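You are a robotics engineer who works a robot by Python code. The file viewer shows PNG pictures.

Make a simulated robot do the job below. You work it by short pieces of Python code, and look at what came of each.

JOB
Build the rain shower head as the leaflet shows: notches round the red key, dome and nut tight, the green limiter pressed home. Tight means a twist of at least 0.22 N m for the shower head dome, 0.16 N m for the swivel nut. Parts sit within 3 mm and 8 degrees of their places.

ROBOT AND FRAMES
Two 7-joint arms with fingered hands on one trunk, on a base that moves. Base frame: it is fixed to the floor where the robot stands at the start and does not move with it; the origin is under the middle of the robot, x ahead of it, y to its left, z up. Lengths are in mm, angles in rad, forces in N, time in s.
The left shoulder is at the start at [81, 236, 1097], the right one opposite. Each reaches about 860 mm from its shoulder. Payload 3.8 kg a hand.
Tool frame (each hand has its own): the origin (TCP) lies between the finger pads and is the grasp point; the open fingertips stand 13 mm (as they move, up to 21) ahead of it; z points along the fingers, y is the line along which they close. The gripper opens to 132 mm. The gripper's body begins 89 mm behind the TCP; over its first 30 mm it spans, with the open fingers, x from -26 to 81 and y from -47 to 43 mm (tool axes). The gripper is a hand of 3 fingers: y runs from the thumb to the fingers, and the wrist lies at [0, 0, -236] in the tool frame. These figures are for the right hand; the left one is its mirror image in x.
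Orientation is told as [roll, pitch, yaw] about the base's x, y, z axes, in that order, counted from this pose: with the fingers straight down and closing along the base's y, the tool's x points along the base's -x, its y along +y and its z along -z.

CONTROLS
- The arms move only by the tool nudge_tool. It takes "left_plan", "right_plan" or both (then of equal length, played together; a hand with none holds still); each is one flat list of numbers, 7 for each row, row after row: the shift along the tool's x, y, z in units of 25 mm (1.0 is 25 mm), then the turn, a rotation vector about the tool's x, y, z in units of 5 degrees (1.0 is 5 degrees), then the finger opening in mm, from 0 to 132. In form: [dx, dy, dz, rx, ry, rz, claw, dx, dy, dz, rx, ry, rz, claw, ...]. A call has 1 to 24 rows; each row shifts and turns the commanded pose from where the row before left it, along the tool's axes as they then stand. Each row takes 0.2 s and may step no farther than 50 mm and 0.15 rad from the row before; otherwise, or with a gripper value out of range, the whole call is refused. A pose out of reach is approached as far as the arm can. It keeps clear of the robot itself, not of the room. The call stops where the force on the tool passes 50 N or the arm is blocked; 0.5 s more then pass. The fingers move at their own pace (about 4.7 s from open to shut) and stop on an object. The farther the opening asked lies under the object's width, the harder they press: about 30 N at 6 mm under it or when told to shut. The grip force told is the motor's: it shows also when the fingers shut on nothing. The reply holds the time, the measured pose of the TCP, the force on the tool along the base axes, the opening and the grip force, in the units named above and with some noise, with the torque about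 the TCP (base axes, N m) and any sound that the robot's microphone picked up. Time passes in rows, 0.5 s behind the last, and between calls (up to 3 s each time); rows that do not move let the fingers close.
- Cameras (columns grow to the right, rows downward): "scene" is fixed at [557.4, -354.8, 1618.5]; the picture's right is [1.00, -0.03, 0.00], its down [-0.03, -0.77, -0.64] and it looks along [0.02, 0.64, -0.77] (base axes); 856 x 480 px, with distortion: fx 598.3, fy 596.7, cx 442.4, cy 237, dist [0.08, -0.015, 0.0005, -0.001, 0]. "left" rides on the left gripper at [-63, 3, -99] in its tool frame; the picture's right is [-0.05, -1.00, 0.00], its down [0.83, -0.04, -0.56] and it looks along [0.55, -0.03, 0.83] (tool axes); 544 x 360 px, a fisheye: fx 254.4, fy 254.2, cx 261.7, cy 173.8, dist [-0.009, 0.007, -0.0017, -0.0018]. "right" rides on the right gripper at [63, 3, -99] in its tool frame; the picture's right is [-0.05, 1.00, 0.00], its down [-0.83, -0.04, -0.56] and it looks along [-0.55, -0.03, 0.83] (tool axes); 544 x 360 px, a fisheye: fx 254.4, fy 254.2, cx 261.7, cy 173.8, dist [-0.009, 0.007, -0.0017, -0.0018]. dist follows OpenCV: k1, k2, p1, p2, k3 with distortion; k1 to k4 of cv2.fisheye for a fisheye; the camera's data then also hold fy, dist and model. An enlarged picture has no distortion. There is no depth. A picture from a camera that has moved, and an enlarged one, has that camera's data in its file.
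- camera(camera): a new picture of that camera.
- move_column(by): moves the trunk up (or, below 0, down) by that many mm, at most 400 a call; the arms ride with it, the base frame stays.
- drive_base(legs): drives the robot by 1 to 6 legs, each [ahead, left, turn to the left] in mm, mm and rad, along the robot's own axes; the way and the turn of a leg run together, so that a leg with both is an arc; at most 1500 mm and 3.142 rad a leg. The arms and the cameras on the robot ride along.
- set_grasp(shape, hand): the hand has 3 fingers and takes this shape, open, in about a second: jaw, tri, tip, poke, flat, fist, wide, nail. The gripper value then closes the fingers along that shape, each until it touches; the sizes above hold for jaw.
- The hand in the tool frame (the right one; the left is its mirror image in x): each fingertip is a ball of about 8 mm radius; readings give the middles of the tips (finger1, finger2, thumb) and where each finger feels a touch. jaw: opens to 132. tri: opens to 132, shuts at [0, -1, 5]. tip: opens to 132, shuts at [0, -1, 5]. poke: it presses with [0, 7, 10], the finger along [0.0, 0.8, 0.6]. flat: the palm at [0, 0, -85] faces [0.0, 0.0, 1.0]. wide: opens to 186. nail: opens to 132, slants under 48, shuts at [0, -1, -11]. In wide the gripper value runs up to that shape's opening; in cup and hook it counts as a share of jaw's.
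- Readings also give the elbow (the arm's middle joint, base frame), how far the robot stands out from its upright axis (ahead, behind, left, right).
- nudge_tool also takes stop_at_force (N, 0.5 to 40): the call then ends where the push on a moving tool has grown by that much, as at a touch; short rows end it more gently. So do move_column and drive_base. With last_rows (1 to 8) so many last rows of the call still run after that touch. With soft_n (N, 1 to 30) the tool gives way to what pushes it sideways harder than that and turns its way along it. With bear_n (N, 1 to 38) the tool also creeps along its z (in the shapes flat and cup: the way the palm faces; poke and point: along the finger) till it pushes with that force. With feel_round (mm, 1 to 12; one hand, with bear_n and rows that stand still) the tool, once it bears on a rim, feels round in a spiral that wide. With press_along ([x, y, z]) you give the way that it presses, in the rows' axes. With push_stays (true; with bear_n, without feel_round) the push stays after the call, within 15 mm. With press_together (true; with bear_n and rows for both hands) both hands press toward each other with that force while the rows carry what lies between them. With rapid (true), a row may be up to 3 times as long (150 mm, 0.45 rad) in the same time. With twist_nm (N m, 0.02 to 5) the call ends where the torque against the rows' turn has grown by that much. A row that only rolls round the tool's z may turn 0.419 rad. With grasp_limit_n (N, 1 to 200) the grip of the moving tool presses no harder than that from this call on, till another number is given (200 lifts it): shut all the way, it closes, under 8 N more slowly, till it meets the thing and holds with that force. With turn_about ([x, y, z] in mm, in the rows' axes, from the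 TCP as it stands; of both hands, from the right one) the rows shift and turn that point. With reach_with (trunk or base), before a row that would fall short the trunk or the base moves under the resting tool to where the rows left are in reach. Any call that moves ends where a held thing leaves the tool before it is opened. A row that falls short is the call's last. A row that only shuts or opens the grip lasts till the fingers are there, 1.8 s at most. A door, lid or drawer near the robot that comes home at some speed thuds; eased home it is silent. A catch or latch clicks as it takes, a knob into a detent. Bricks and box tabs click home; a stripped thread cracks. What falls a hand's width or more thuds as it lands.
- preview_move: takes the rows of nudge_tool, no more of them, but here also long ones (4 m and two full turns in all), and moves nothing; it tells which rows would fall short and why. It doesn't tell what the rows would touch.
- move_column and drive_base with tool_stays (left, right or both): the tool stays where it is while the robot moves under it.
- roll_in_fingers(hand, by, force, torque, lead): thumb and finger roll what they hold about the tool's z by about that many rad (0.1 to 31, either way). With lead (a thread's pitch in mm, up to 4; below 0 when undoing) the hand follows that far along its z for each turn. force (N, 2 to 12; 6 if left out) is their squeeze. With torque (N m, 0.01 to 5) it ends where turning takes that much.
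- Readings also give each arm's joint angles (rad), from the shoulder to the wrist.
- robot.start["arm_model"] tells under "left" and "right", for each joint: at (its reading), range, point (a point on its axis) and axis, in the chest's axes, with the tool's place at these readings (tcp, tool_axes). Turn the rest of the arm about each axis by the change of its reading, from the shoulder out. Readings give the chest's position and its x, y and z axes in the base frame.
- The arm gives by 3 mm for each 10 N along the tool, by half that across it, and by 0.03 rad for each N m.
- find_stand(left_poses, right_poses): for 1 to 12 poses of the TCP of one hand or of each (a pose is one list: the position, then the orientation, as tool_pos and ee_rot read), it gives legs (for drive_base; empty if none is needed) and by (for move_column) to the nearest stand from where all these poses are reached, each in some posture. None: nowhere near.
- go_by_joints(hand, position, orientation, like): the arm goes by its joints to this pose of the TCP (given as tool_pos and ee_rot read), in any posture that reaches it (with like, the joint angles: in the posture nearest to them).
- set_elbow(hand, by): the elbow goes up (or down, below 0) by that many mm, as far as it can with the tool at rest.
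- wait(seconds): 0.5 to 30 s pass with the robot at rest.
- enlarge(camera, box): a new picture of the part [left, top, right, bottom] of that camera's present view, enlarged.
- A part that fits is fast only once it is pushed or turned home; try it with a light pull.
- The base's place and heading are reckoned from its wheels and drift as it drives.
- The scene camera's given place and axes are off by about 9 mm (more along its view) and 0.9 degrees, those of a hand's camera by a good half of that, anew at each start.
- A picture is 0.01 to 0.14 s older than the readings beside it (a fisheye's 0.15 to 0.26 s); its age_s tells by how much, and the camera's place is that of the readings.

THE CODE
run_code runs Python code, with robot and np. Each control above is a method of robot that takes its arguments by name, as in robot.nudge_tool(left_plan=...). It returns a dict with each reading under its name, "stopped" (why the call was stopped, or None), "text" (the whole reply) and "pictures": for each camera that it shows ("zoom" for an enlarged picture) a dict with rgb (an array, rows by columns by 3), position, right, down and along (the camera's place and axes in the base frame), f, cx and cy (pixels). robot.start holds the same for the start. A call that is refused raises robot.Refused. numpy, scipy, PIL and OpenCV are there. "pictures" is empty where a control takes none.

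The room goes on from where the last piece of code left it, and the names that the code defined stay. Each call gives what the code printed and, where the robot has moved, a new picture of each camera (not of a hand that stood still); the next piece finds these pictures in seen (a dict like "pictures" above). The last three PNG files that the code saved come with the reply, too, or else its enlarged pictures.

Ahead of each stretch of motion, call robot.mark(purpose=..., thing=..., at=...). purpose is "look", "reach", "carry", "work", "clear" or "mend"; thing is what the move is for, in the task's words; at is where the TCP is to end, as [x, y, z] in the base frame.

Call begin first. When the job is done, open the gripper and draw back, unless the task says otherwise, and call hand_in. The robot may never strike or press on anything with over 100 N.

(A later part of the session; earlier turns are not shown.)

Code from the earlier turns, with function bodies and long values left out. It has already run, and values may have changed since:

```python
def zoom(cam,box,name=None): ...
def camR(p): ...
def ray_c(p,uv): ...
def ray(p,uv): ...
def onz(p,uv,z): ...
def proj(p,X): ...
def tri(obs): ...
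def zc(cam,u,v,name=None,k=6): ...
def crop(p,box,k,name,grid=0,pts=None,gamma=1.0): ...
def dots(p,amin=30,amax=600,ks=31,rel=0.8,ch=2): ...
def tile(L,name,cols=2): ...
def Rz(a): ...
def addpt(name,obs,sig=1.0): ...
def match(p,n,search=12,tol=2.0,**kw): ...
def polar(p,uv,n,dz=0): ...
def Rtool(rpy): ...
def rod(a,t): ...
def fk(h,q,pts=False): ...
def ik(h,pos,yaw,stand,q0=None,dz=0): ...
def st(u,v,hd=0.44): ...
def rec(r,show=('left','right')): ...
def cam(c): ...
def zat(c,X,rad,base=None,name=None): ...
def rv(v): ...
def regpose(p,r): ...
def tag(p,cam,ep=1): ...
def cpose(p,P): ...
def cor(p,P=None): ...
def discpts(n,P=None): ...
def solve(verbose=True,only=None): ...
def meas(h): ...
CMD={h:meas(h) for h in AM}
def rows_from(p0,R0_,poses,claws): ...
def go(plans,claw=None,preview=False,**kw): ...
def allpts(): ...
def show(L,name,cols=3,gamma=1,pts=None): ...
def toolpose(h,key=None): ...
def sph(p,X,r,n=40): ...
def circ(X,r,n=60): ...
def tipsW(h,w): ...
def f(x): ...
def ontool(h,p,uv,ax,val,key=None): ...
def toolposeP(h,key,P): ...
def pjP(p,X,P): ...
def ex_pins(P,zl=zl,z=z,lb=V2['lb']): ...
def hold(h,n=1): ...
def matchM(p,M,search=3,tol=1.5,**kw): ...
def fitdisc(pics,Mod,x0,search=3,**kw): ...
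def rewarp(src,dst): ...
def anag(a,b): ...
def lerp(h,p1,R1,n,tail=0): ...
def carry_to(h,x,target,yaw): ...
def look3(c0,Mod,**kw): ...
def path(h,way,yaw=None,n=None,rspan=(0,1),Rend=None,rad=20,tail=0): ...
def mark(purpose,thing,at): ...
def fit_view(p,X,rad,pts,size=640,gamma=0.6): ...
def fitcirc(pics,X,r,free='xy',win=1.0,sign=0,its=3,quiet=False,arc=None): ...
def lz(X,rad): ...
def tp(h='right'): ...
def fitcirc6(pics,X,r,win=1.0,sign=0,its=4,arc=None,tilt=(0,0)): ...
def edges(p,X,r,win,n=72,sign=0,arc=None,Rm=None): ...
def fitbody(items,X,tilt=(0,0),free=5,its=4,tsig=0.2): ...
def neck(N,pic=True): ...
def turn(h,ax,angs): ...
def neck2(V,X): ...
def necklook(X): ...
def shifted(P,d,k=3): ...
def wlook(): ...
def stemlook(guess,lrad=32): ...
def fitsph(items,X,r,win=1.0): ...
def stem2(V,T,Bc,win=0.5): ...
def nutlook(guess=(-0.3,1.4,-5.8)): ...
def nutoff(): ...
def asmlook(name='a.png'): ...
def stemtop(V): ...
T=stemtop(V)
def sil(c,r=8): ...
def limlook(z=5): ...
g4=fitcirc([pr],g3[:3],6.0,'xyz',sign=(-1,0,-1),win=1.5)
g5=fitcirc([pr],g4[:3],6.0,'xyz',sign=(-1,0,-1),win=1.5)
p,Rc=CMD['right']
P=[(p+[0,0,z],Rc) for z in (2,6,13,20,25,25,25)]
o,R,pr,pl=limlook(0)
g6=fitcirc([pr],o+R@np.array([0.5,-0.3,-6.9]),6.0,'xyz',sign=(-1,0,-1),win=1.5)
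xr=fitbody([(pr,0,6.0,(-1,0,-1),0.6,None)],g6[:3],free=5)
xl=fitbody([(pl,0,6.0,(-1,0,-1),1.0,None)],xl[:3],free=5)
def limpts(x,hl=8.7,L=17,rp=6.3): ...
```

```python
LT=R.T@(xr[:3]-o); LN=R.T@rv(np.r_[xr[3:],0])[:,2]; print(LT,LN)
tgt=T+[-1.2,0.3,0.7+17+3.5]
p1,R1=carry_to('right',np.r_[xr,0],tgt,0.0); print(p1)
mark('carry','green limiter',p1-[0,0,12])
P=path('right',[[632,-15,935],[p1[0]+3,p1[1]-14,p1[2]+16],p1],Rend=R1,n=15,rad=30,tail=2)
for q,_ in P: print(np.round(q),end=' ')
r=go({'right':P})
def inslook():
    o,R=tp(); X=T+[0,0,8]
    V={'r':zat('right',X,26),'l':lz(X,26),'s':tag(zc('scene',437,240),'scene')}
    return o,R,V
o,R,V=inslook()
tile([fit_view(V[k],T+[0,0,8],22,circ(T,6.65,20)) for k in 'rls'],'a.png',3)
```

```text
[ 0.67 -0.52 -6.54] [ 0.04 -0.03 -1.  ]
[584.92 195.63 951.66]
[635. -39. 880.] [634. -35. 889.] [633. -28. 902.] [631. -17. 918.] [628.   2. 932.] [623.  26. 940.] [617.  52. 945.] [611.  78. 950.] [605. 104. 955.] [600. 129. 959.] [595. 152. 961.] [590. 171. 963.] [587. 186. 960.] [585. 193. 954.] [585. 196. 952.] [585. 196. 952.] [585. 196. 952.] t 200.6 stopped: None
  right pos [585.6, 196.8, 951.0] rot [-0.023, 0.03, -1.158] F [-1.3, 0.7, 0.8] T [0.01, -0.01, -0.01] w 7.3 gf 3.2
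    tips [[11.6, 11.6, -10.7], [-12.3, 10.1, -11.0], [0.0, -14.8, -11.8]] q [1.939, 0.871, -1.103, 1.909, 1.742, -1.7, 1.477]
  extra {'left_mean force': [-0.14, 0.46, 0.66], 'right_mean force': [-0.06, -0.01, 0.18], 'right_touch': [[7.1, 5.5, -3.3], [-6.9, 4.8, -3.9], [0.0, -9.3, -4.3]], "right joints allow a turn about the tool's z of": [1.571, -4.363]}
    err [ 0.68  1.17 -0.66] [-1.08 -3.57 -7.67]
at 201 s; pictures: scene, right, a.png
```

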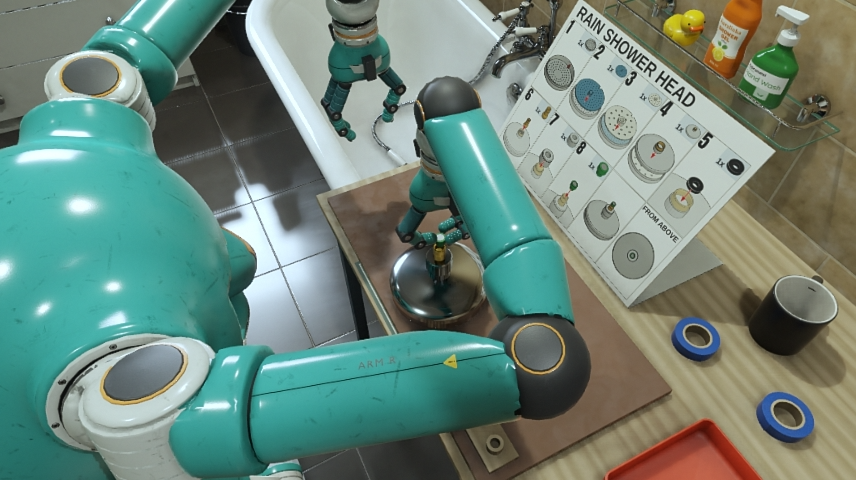

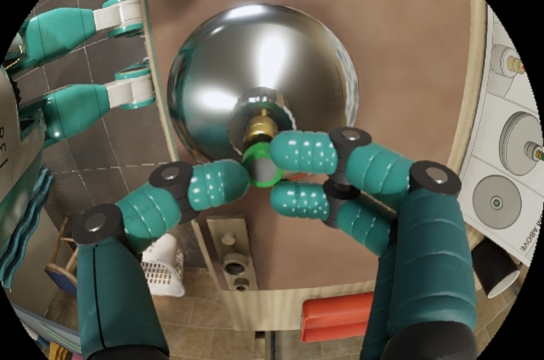

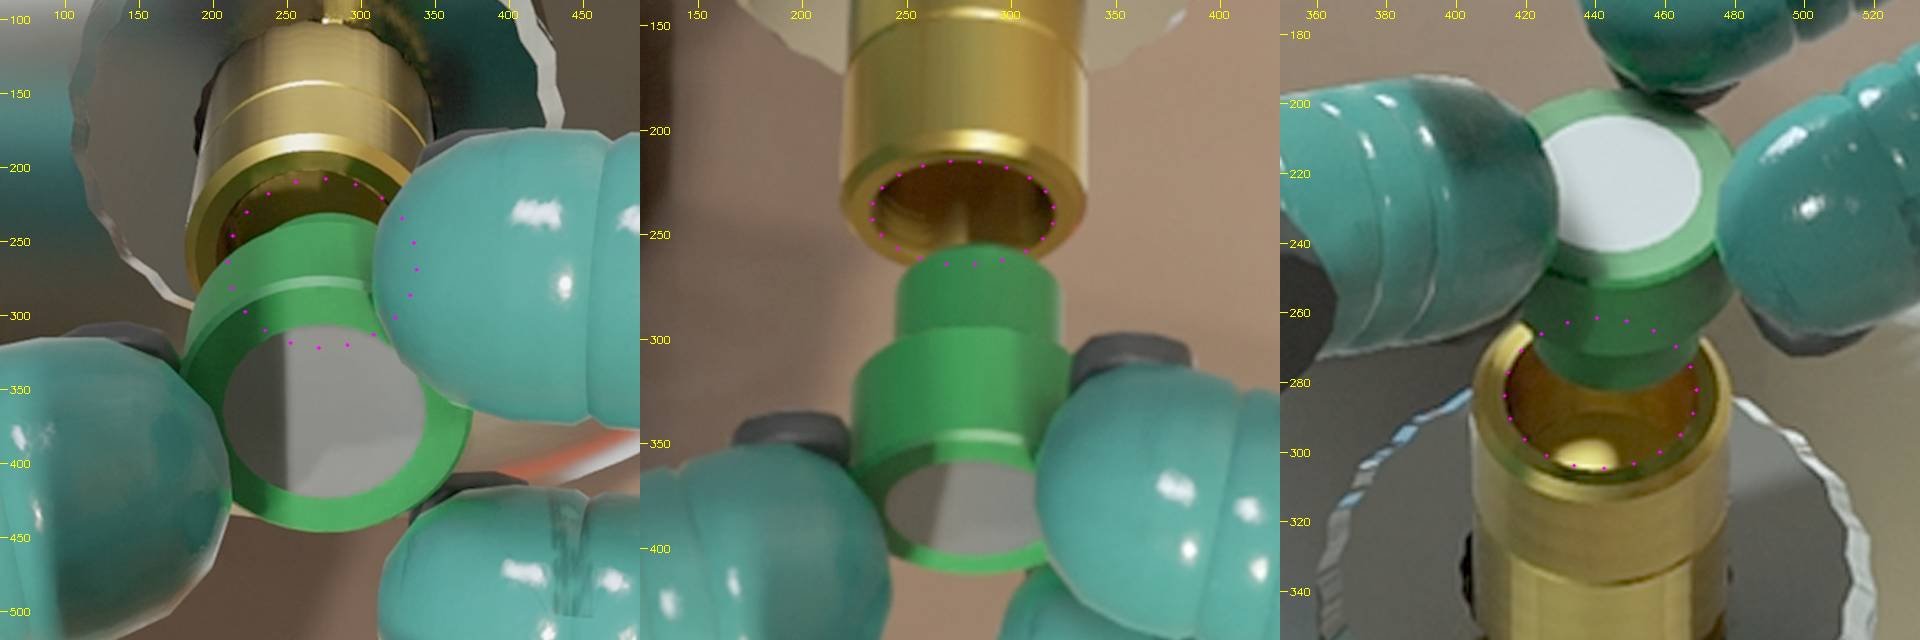

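```python
def limfit(V,o,R,free=5):
    g0=o+R@LT
    xr=fitbody([(V['r'],0,6.0,(-1,0,-1),1.0,None)],g0,free=5)
    xs=fitbody([(V['l'],0,6.0,(-1,0,-1),1.5,None),(V['s'],0,6.0,(-1,0,-1),1.5,None)],xr[:3]+[1.0,-0.3,-0.7],free=3)
    xs=fitbody([(V['l'],0,6.0,(-1,0,-1),0.8,None),(V['s'],0,6.0,(-1,0,-1),0.8,None)],xs[:3],free=5)
    print('in tool',R.T@(xr[:3]-o),' lim-T',xs[:3]-T); return xr,xs
xr,xs=limfit(V,o,R)
T2=stemtop(V)
xt=fitbody([(V['l'],0,6.65,1,0.9,None),(V['s'],0,6.65,1,0.9,None)],T,free=5)
tile([fit_view(V[k],T+[0,0,10],20,np.vstack([limpts(xr if k=='r' else xs,7.7,15.6,5.9),circ(T-[0,0,0.9],8.75,24),circ(T-[0,0,12],8.75,24)])) for k in 'rls'],'a.png',3)
```

```text
['right'] [585.69 197.1  956.7 ] tilt deg [-0.38 -0.91] [(97, 0.0, 0.01)]
['left', 'scene'] [586.73 196.33 955.68] tilt deg [0. 0.] [(81, 0.11, 0.17), (79, -0.01, 0.04)]
['left', 'scene'] [586.71 196.36 955.63] tilt deg [-0.66 -1.21] [(81, 0.04, 0.07), (78, 0.04, 0.05)]
in tool [ 0.8  -0.77 -6.65]  lim-T [ 0.85  1.01 21.54]
['left', 'scene'] [585.83 195.42 934.1 ] tilt deg [0. 0.] [(76, 0.02, 0.04), (57, 0.03, 0.09)]
['left', 'scene'] [585.83 195.41 934.13] tilt deg [-0.21 -0.37] [(76, 0.01, 0.03), (57, 0.04, 0.1)]
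at 201 s; pictures: a.png
```

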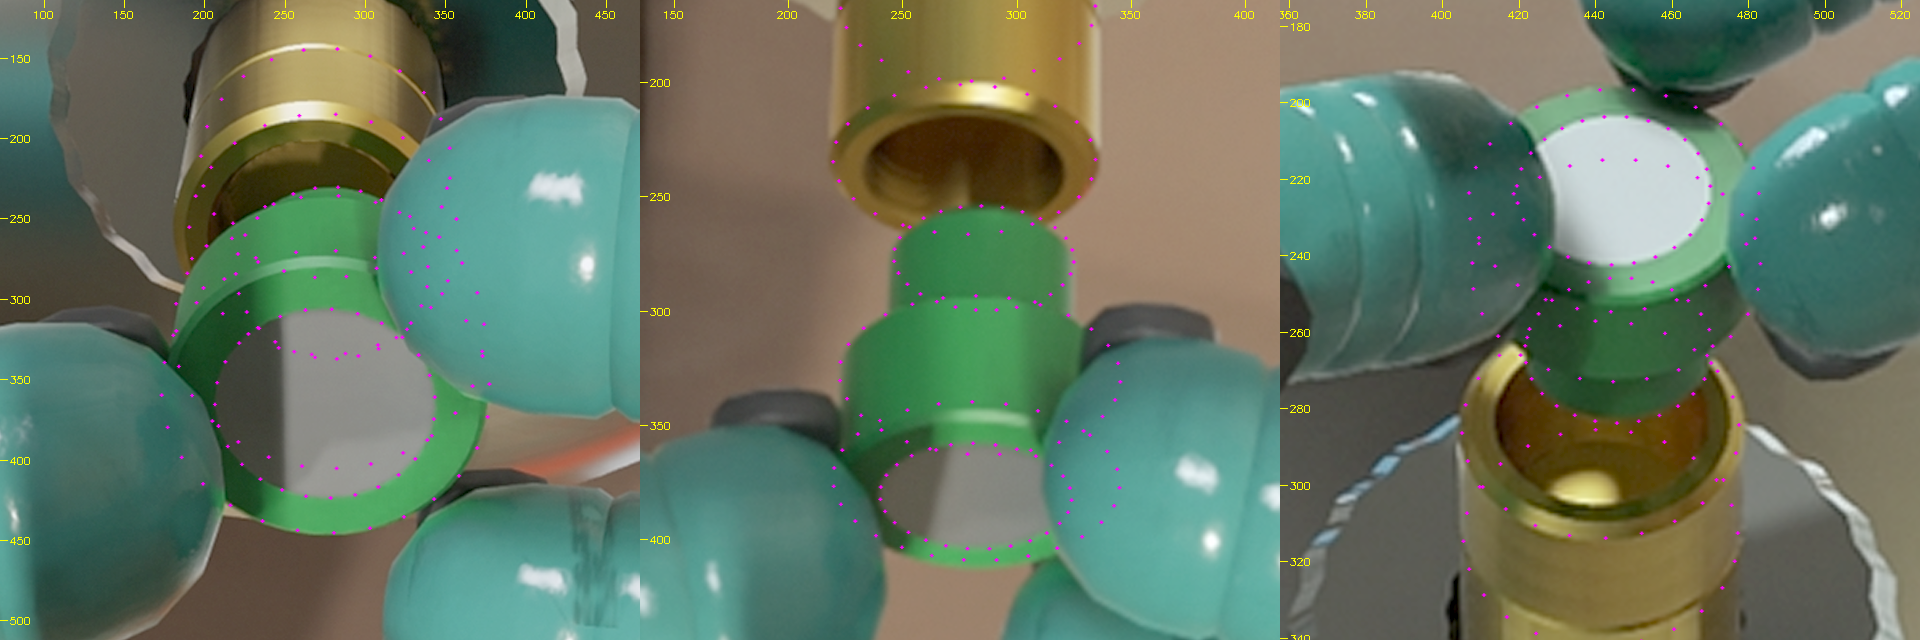

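```python
T=T2
x=np.r_[xs[:3],np.radians([-0.35,-0.8]),0]
p1,R1=carry_to('right',x,T+[0,0,16.8],0.0)
r=go({'right':lerp('right',p1,R1,3,tail=2)},stop_at_force=3)
o,R,V=inslook(); xr,xs=limfit(V,o,R)
def insview(): tile([fit_view(V[k],T+[0,0,6],22,None) for k in 'rls'],'a.png',3)
insview()
```

```text
t 201.8 stopped: None
  right pos [584.5, 195.5, 945.0] rot [-0.035, 0.049, -1.156] F [-0.3, 0.1, -1.1] T [0.0, 0.03, 0.0] w 7.3 gf 3.9
    tips [[11.6, 11.6, -10.7], [-12.3, 10.1, -11.0], [0.0, -14.8, -11.8]] q [1.922, 0.878, -1.098, 1.915, 1.744, -1.684, 1.47]
  extra {'left_mean force': [0.03, -0.14, -0.12], 'right_mean force': [-0.31, -0.05, 0.15], 'right_touch': [[6.8, 6.6, -3.0], [-6.5, 5.0, -3.7], [0.1, -9.1, -4.2]], "right joints allow a turn about the tool's z of": [1.571, -4.363]}
    err [ 0.51  0.79 -1.95] [ 5.29  1.15 -5.24]
['right'] [584.96 195.4  950.84] tilt deg [-0.02 -0.18] [(98, -0.0, 0.02)]
['left', 'scene'] [585.82 195.11 951.3 ] tilt deg [0. 0.] [(83, -0.02, 0.05), (78, -0.02, 0.02)]
['left', 'scene'] [585.82 195.11 951.3 ] tilt deg [-0.13  0.16] [(83, -0.02, 0.04), (78, -0.01, 0.02)]
in tool [ 0.69 -0.8  -6.42]  lim-T [-0.01 -0.31 17.2 ]
at 202 s; pictures: scene, right, a.png
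```

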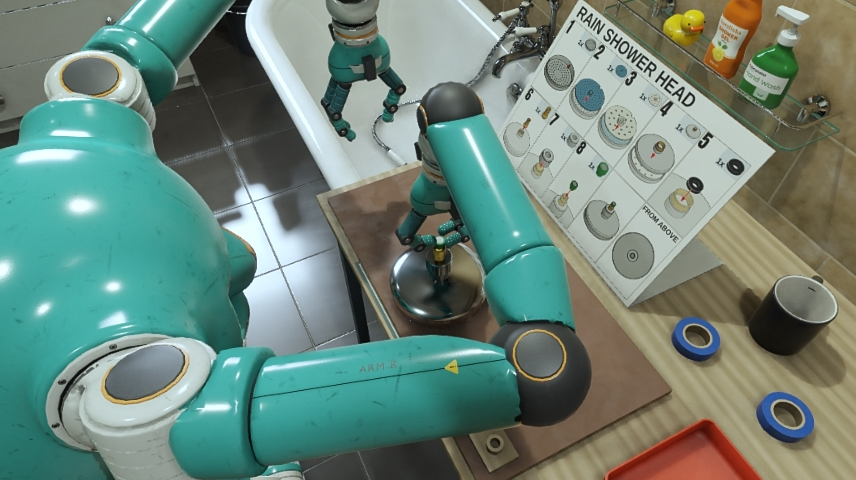

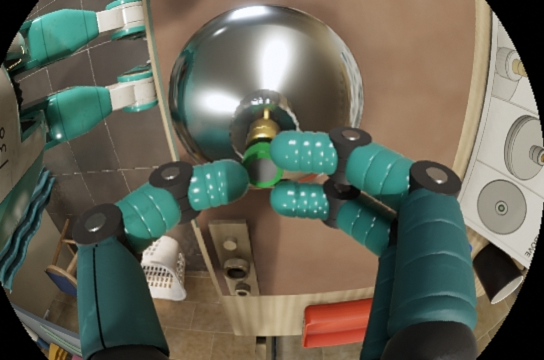

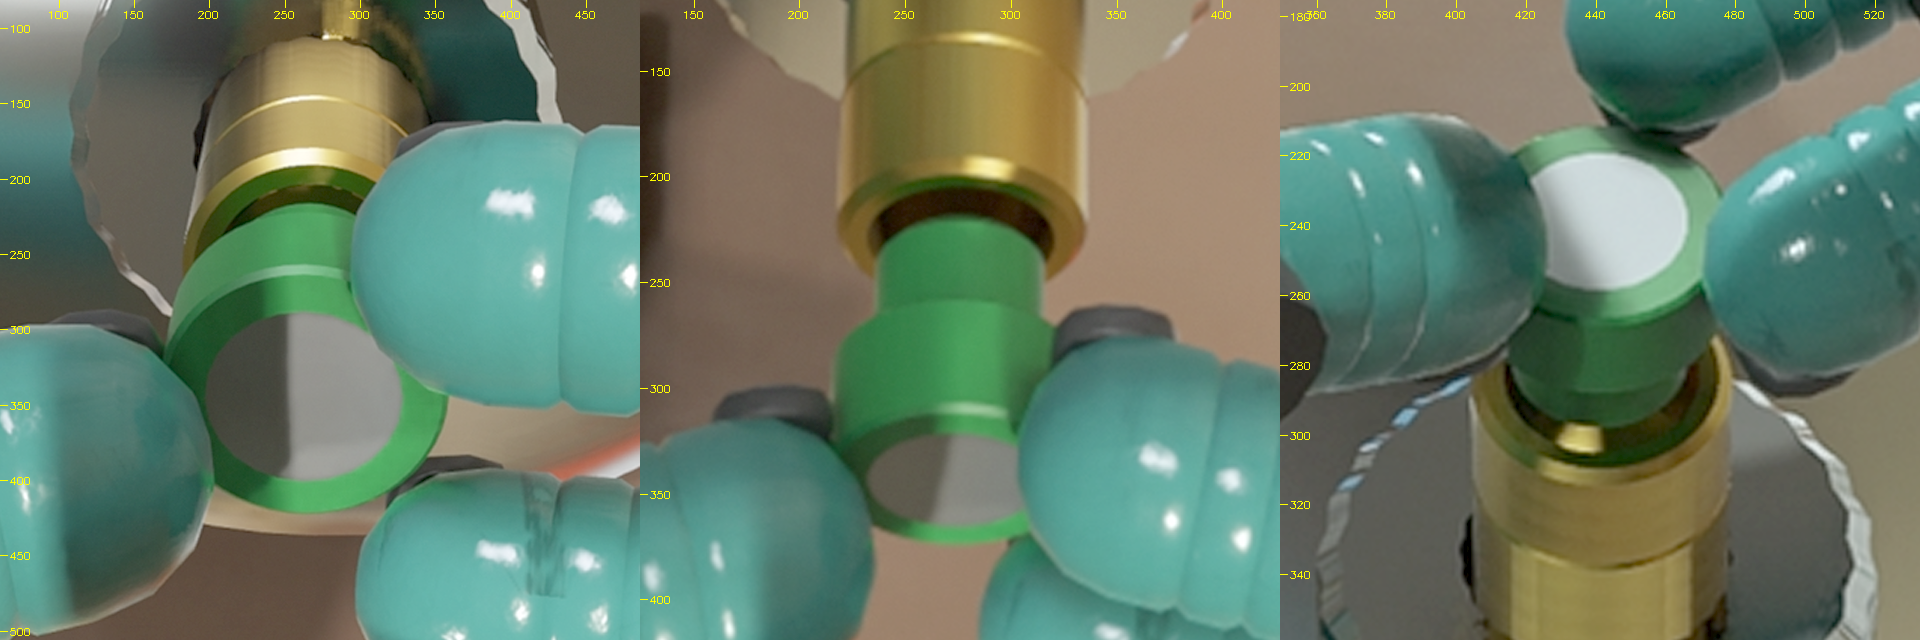

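```python
p,Rc=CMD['right']
mark('work','green limiter',p-[0,0,10])
P=[(p+[0,0.15,-z],Rc) for z in (2,4,5.5,7,8,9,10,10.8)]
r=go({'right':P},stop_at_force=3.5)
print(r['text'][-260:])
o,R,V=inslook(); xr,xs=limfit(V,o,R); insview()
```

```text
t 204.2 stopped: stopped in row 8 (right hand): the force on the tool changed by as much as was asked; the commanded pose now lies on the row's line, as far along as the tool got
  right pos [585.3, 194.7, 936.4] rot [-0.033, 0.045, -1.157] F [0.1, -0.3, 0.9] T [-0.04, -0.01, 0.01] w 6.5 gf 4.5
    tips [[12.2, 11.0, -9.8], [-12.3, 10.1, -11.0], [0.6, -15.0, -10.6]] q [1.906, 0.876, -1.105, 1.922, 1.726, -1.676, 1.47]
  extra {'right_touch': [[6.8, 6.8, -3.3], [-6.9, 5.2, -2.4], [-0.5, -9.5, -4.5]], "right joints allow a turn about the tool's z of": [1.571, -4.363], 'heard': 'snap', 'stopped in row 8 (right hand)': "the force on the tool changed by as much as was asked; the commanded pose now lies on the row's line, as far along as the tool got"}
    err [ 1.31 -0.16  0.25] [ 2.44 -2.3  -6.33]
st axes: [[0.8377, 0.3546, -0.4154], [-0.3898, 0.9209, 0.0], [0.3826, 0.1619, 0.9096]]
heard: snap
stopped in row 8 (right hand): the force on the tool changed by as much as was asked; the commanded pose now lies on the row's line, as far along as the tool got
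['right'] [584.88 194.46 942.01] tilt deg [ 0.37 -0.92] [(99, 0.0, 0.02)]
['left', 'scene'] [585.83 194.85 942.47] tilt deg [0. 0.] [(84, -0.05, 0.08), (78, 0.02, 0.05)]
['left', 'scene'] [585.82 194.84 942.48] tilt deg [ 0.54 -0.32] [(84, -0.04, 0.06), (78, -0.01, 0.03)]
in tool [ 0.59 -0.86 -6.06]  lim-T [-0.01 -0.57  8.37]
at 204 s; pictures: scene, right, a.png
```

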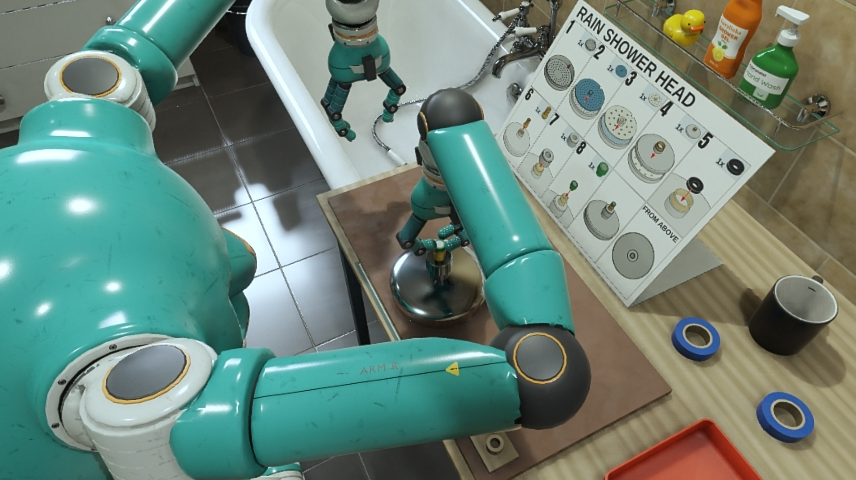

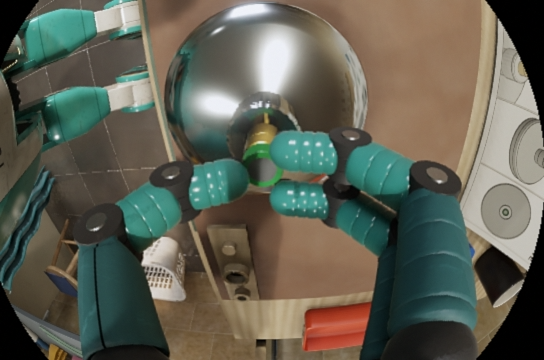

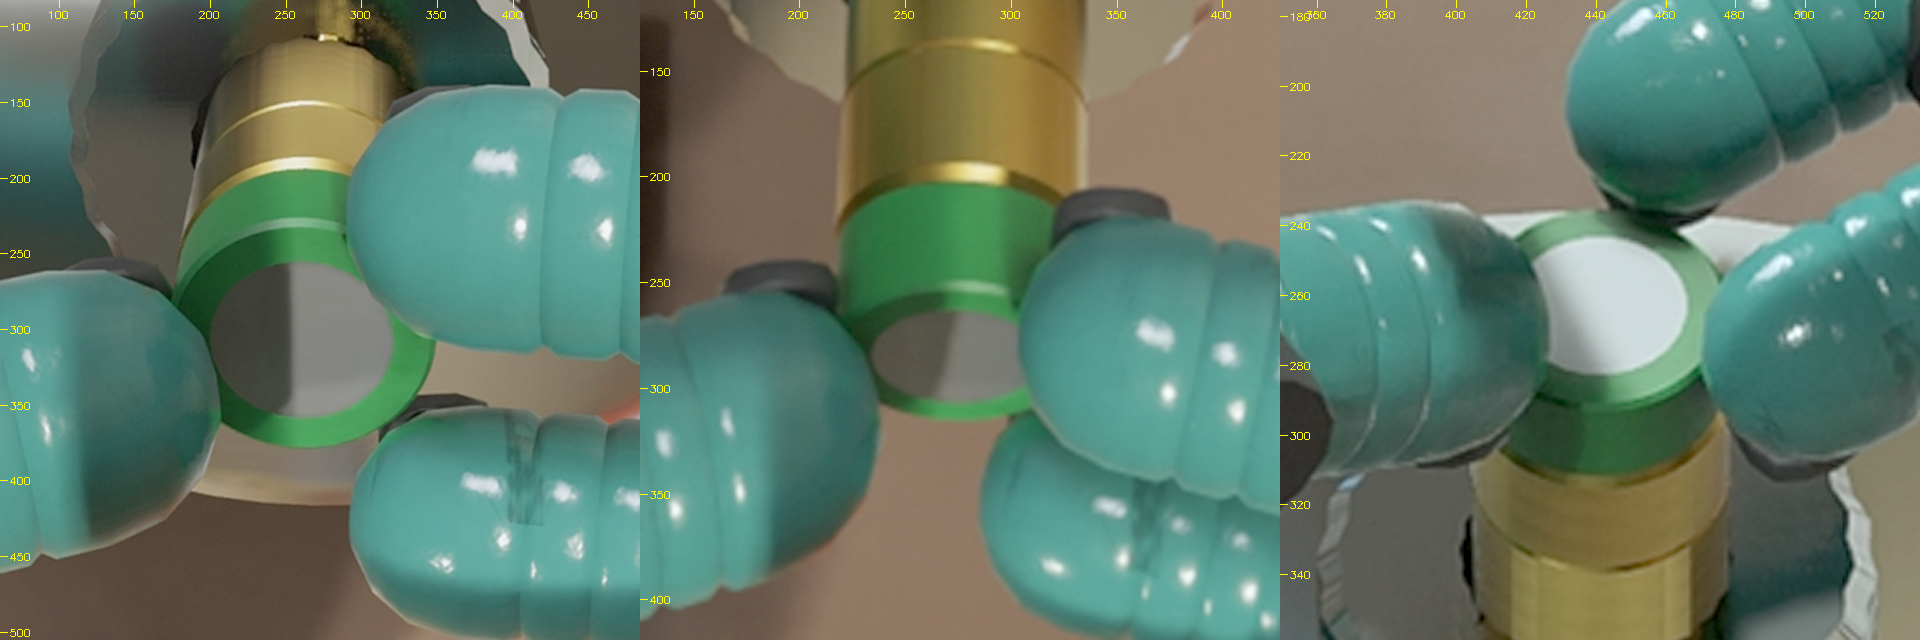

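```python
p,Rc=CMD['right']; CMD['right']=(np.array([p[0],p[1],meas('right')[0][2]+0.8]),Rc)
mark('work','green limiter',CMD['right'][0])
r=go({'right':hold('right',4)},bear_n=7,grasp_limit_n=8)
print(r['text'][-200:])
o,R,V=inslook(); xr,xs=limfit(V,o,R); insview()
```

```text
t 205.2 stopped: None
  right pos [584.9, 195.9, 935.6] rot [-0.031, 0.047, -1.156] F [-0.3, -0.3, 6.1] T [-0.04, 0.01, -0.01] w 7.3 gf 8.1
    tips [[11.2, 10.4, -10.3], [-12.3, 10.1, -11.0], [0.6, -14.9, -12.2]] q [1.904, 0.876, -1.107, 1.922, 1.723, -1.674, 1.47]
  extra {'left_mean force': [-0.04, -0.09, 0.26], 'right_mean force': [0.2, -0.31, 4.79], 'right_touch': [[7.3, 6.1, -4.0], [-7.2, 3.4, -3.2], [0.3, -9.7, -5.5]], "right joints allow a turn about the tool's z of": [1.571, -4.363]}
    err [ 0.91  1.04 -1.6 ] [ 5.08 -3.32 -5.42]
, heading: [168.4, 70.4, 0.405]
stands out: [497.0, 280.0, 518.0, 412.0]
chest position: [201.5, 87.5, 1095.6]
chest axes: [[0.8378, 0.3546, -0.4151], [-0.3898, 0.9209, 0.0], [0.3823, 0.1618, 0.9098]]
['right'] [584.78 195.61 942.04] tilt deg [ 0.22 -0.64] [(98, -0.0, 0.02)]
['left', 'scene'] [585.89 195.48 942.16] tilt deg [0. 0.] [(85, -0.02, 0.05), (79, 0.0, 0.03)]
['left', 'scene'] [585.89 195.48 942.16] tilt deg [ 0.15 -0.29] [(85, -0.02, 0.05), (79, -0.01, 0.03)]
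in tool [ 0.7  -0.84 -6.72]  lim-T [0.06 0.06 8.06]
at 205 s; pictures: scene, a.png
```

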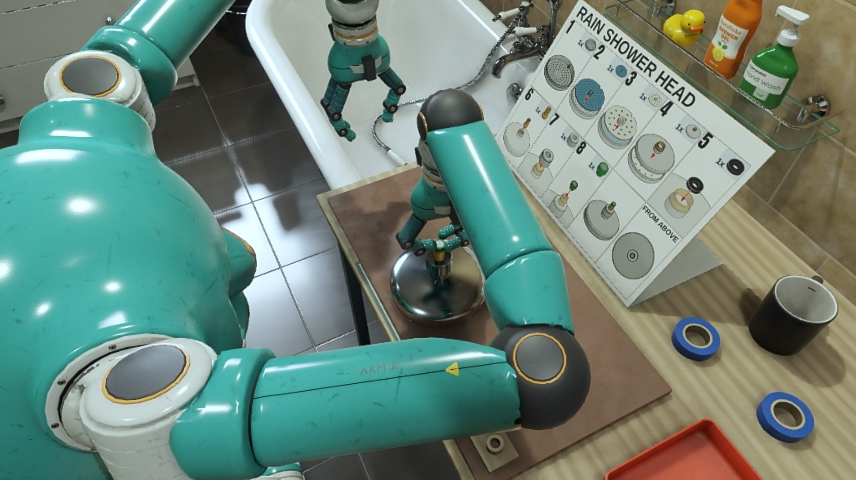

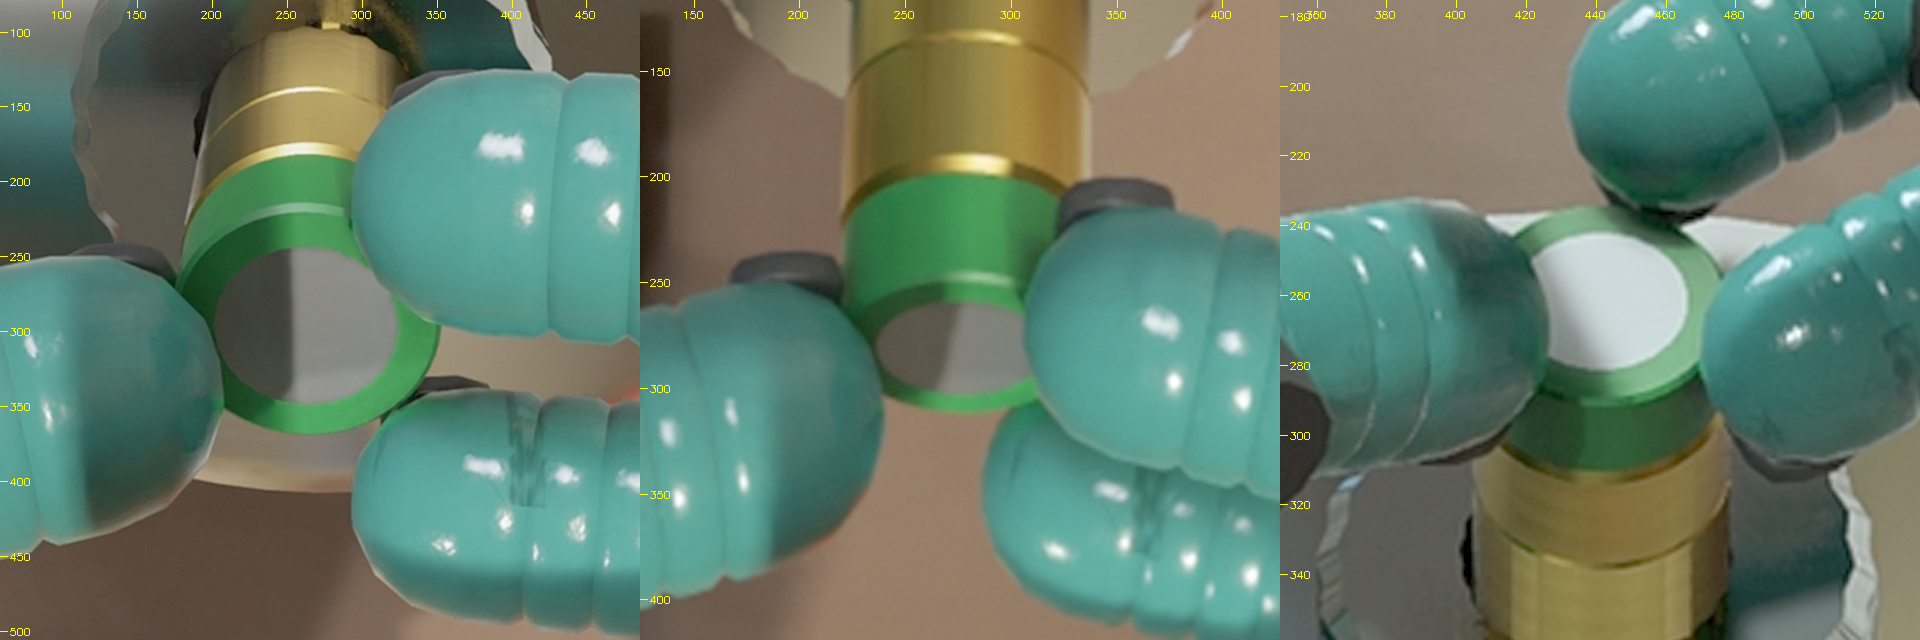

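```python
p,Rc=CMD['right']
mark('work','green limiter',p)
P=[(p+[0,0,z],Rc) for z in (1.3,2.6,3.6,3.6,3.6,3.6)]
r=go({'right':P})
print(r['text'][-200:])
o,R,V=inslook(); xr,xs=limfit(V,o,R); insview()
```

```text
t 206.4 stopped: None
  right pos [583.3, 195.9, 936.7] rot [-0.035, 0.047, -1.157] F [0.5, -0.4, -1.1] T [-0.05, 0.03, -0.03] w 6.9 gf 4.9
    tips [[11.2, 10.4, -10.3], [-12.3, 10.0, -10.0], [-0.1, -14.0, -11.7]] q [1.906, 0.876, -1.105, 1.922, 1.728, -1.677, 1.471]
  extra {'left_mean force': [0.01, 0.11, -0.12], 'right_mean force': [0.02, -0.16, -0.37], 'right_touch': [[7.1, 6.0, -4.0], [-7.8, 4.8, -3.1], [0.0, -8.8, -4.6]], "right joints allow a turn about the tool's z of": [1.571, -4.363]}
    err [-0.69  1.04 -4.1 ] [ 3.46  0.34 -6.24]
y, heading: [168.4, 70.4, 0.405]
stands out: [497.0, 280.0, 518.0, 412.0]
chest position: [201.8, 87.6, 1095.5]
chest axes: [[0.8376, 0.3546, -0.4156], [-0.3898, 0.9209, 0.0], [0.3827, 0.162, 0.9096]]
['right'] [583.79 195.27 942.88] tilt deg [ 0.65 -0.45] [(100, -0.0, 0.02)]
['left', 'scene'] [585.8  195.27 942.67] tilt deg [0. 0.] [(82, 0.01, 0.09), (77, 0.07, 0.08)]
['left', 'scene'] [585.79 195.27 942.69] tilt deg [ 0.58 -0.15] [(82, 0.05, 0.09), (77, 0.06, 0.07)]
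in tool [ 0.69 -0.71 -6.42]  lim-T [-0.04 -0.15  8.59]
at 206 s; pictures: scene, a.png
```

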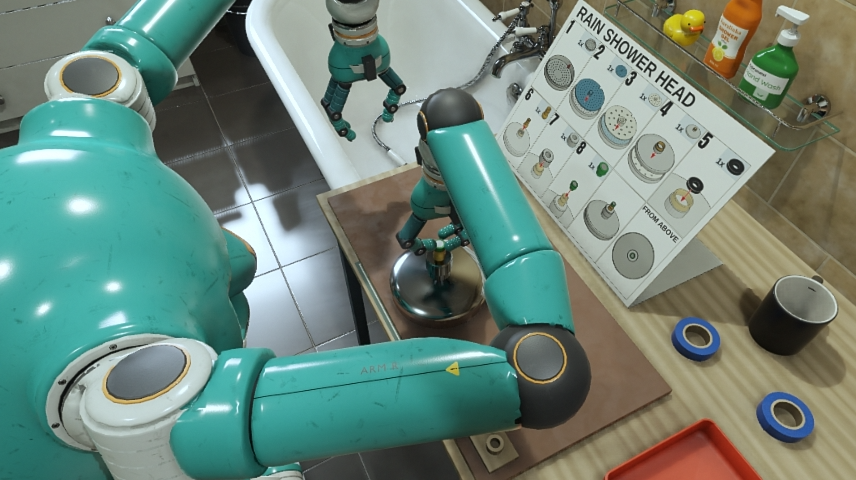

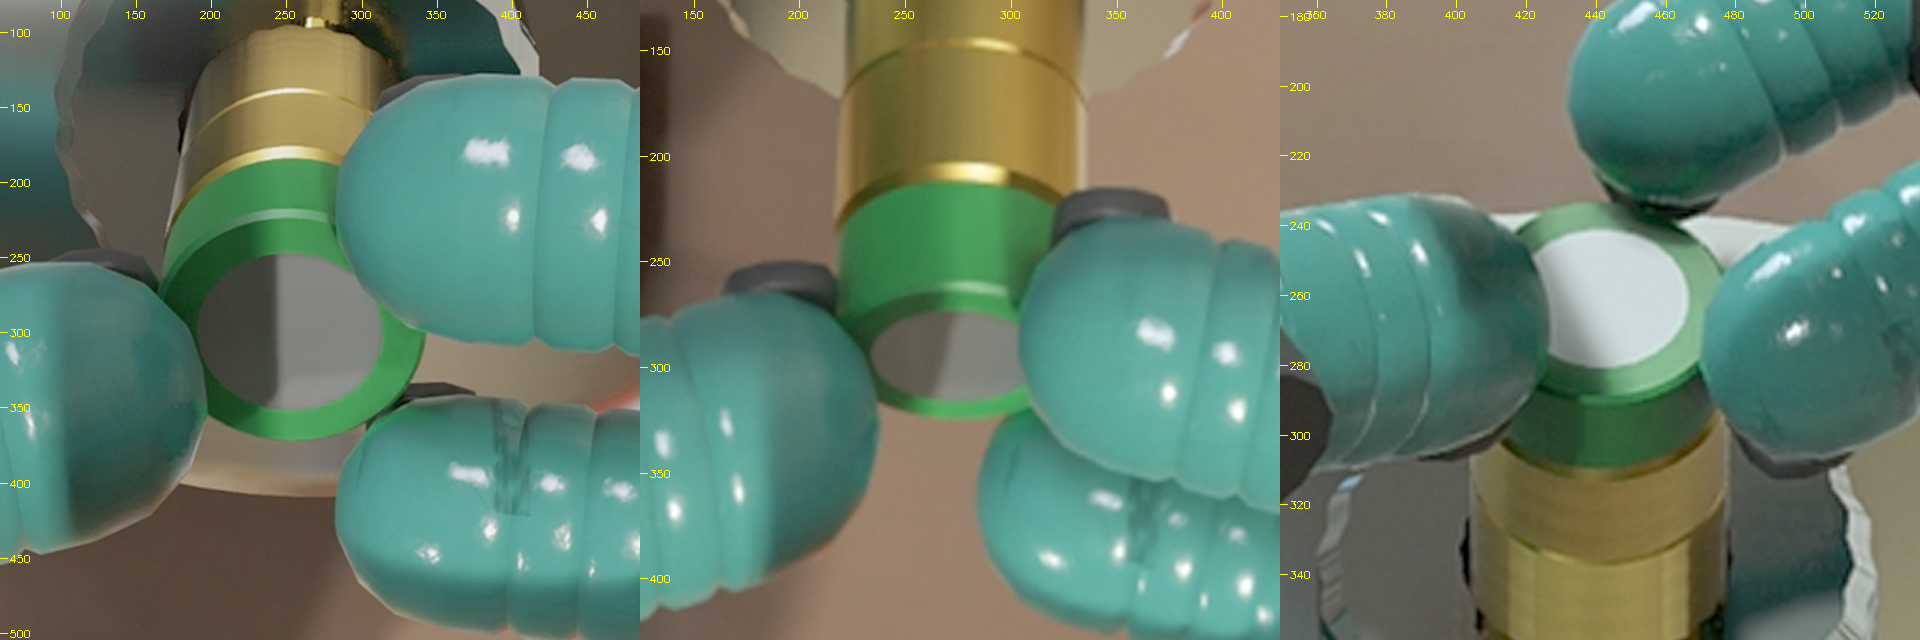

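```python
p,Rc=CMD['right']
P=[(p+[0,0,z],Rc) for z in (0.8,1.6,1.6,1.6,1.6)]
r=go({'right':P})
print(r['text'][-200:])
V0=V
o,R,V=inslook(); xr,xs=limfit(V,o,R); insview()
```

```text
t 207.9 stopped: None
  right pos [583.3, 195.7, 937.2] rot [-0.035, 0.047, -1.157] F [-0.7, 0.2, -2.2] T [-0.04, 0.03, 0.03] w 6.6 gf 7.7
    tips [[11.2, 10.4, -10.3], [-12.3, 10.0, -10.0], [-0.1, -14.0, -11.7]] q [1.906, 0.876, -1.103, 1.922, 1.728, -1.677, 1.471]
  extra {'left_mean force': [0.21, -0.04, 0.16], 'right_mean force': [-0.39, -0.62, -1.97], 'right_touch': [[6.8, 5.8, -3.1], [-8.0, 5.8, -3.2], [-0.3, -8.0, -4.5]], "right joints allow a turn about the tool's z of": [1.571, -4.363]}
    err [-0.69  0.84 -5.2 ] [ 3.46  0.34 -6.24]
y, heading: [168.4, 70.4, 0.405]
stands out: [497.0, 280.0, 518.0, 412.0]
chest position: [201.8, 87.6, 1095.5]
chest axes: [[0.8376, 0.3546, -0.4155], [-0.3898, 0.9209, 0.0], [0.3827, 0.162, 0.9096]]
['right'] [583.69 195.7  943.6 ] tilt deg [ 0.49 -0.41] [(98, -0.0, 0.02)]
['left', 'scene'] [585.92 195.13 943.11] tilt deg [0. 0.] [(80, -0.05, 0.08), (78, 0.05, 0.05)]
['left', 'scene'] [585.91 195.12 943.11] tilt deg [0.58 0.25] [(81, 0.02, 0.05), (78, 0.03, 0.03)]
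in tool [ 0.65 -0.54 -6.1 ]  lim-T [ 0.08 -0.29  9.01]
at 208 s; pictures: scene, a.png
```

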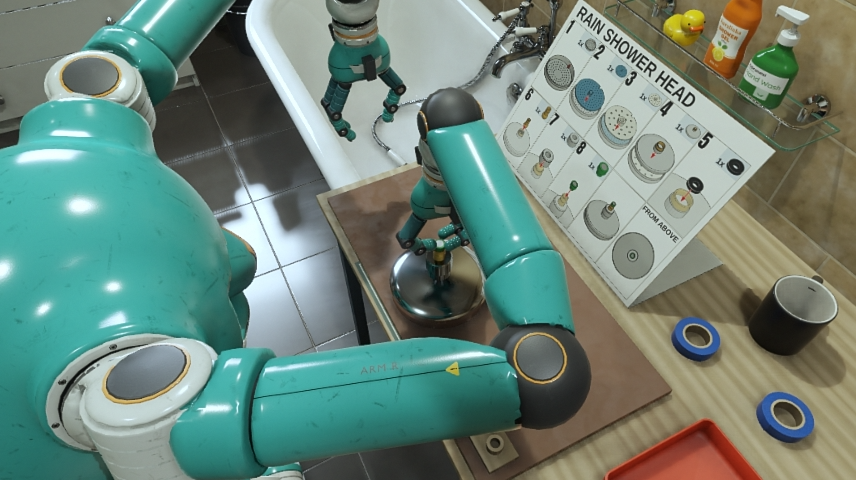

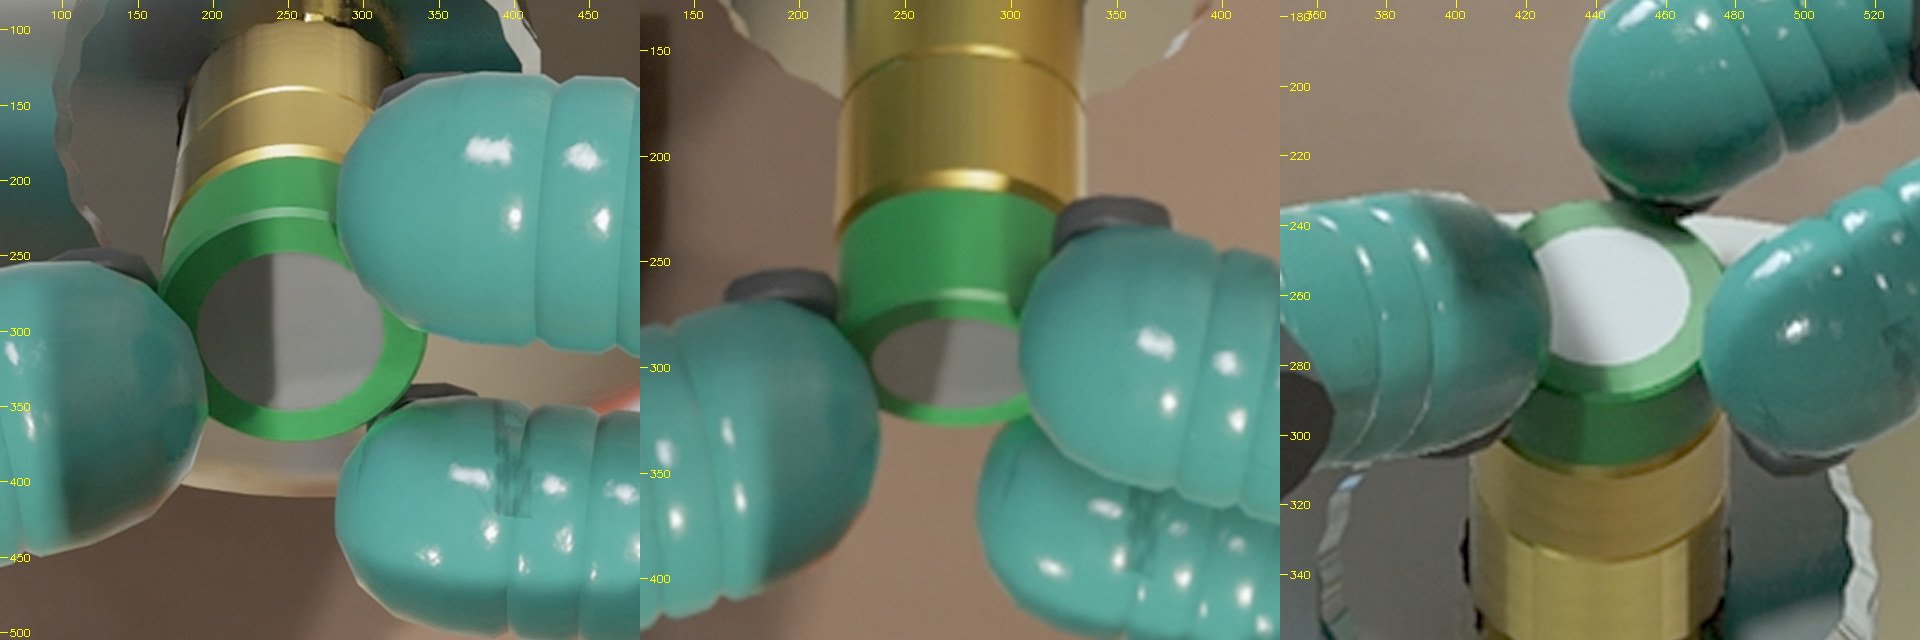

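```python
p,Rc=CMD['right']; end=np.array([680,-10,1000.])
P=[(p+[0,0,z],Rc) for z in (-1.2,-2.2,-2.2,-2.2,-2.2)]
sv=CMD['right']; CMD['right']=P[-1]
P+=path('right',[[p[0],p[1],995],end],yaw=-1.0,n=17,rspan=(0.25,1),rad=22,tail=1)
CMD['right']=sv
cl=[0,0,24,24,28]+list(np.linspace(32,80,17))+[80]
go({'right':P},{'right':cl},preview=True)
for q,_ in P: print(np.round(q),end=' ')
```

```text
every row is in reach
right fingertips at the last pose, as now bent (base frame): [[683.0, 6.0, 1006.0], [695.0, -14.0, 1005.0], [668.0, -17.0, 1007.0]]
[584. 195. 941.] [584. 195. 940.] [584. 195. 940.] [584. 195. 940.] [584. 195. 940.] [584. 195. 943.] [584. 195. 950.] [584. 194. 962.] [586. 191. 977.] [591. 180. 990.] [599. 162. 994.] [609. 142. 996.] [619. 121. 997.] [628. 100. 997.] [638.  79. 998.] [648.  59. 998.] [656.  40. 999.] [664.  24. 999.] [ 671.   10. 1000.] [ 676.   -1. 1000.] [ 679.   -8. 1000.] [ 680.  -10. 1000.] [ 680.  -10. 1000.]
at 208 s; pictures: scene
```

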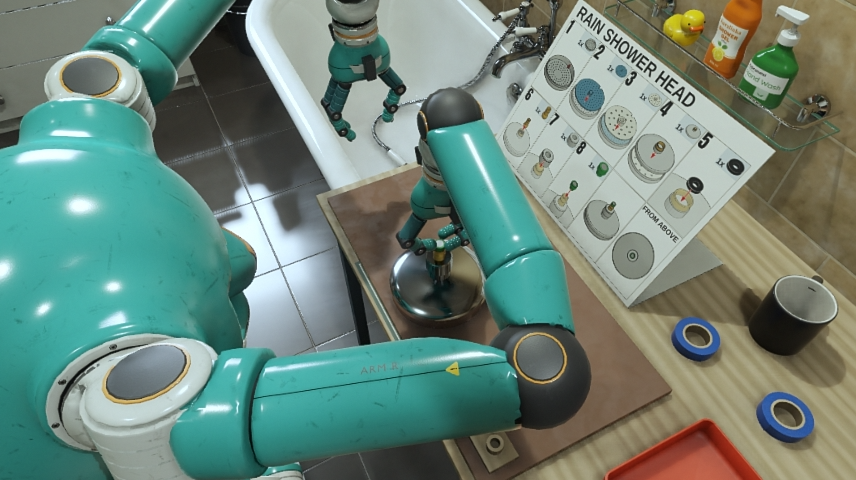

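```python
mark('clear','green limiter',end)
r=go({'right':P},{'right':cl})
print(r['text'][-200:])
X=T+[0,0,8]; V={'l':lz(X,26),'s':tag(zc('scene',437,240),'scene')}
xs=fitbody([(V['l'],0,6.0,(-1,0,-1),1.5,None),(V['s'],0,6.0,(-1,0,-1),1.5,None)],T+[0,0,8.3],free=5); print(xs[:3]-T)
A=np.array([585.8,195.3,880]); pl=lz(A,100); ps=tag(zc('scene',437,278,k=4.5),'scene')
tile([fit_view(V['l'],T+[0,0,0],26,None),fit_view(V['s'],T,26,None),fit_view(pl,A,100,None),fit_view(ps,A,95,None)],'a.png',2)
from PIL import Image
Image.fromarray(robot.start['pictures']['scene']['rgb']).save('b.png')
```

```text
t 214.0 stopped: None
  right pos [680.4, -9.6, 993.9] rot [0.004, 0.003, -1.003] F [1.1, 0.3, -0.5] T [0.02, -0.03, 0.0] w 78.3 gf 0.0
    tips [[12.2, 47.9, 5.3], [-11.8, 48.2, 4.6], [0.9, -49.1, 3.9]] q [1.752, 1.497, -0.904, 2.011, 1.855, -1.784, 0.822]
  extra {"right joints allow a turn about the tool's z of": [2.094, -3.84]}
    err [ 0.4  0.4 -6.1] [ 4.68 -1.75 -3.01]
, heading: [168.4, 70.4, 0.405]
stands out: [514.0, 280.0, 518.0, 569.0]
chest position: [201.9, 87.7, 1095.1]
chest axes: [[0.8373, 0.3544, -0.4163], [-0.3898, 0.9209, 0.0], [0.3834, 0.1623, 0.9092]]
['left', 'scene'] [585.72 195.79 942.31] tilt deg [-0.14 -0.16] [(100, 0.01, 0.05), (100, 0.02, 0.05)]
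[-0.11  0.37  8.21]
at 214 s; pictures: scene, right, a.png, b.png
```

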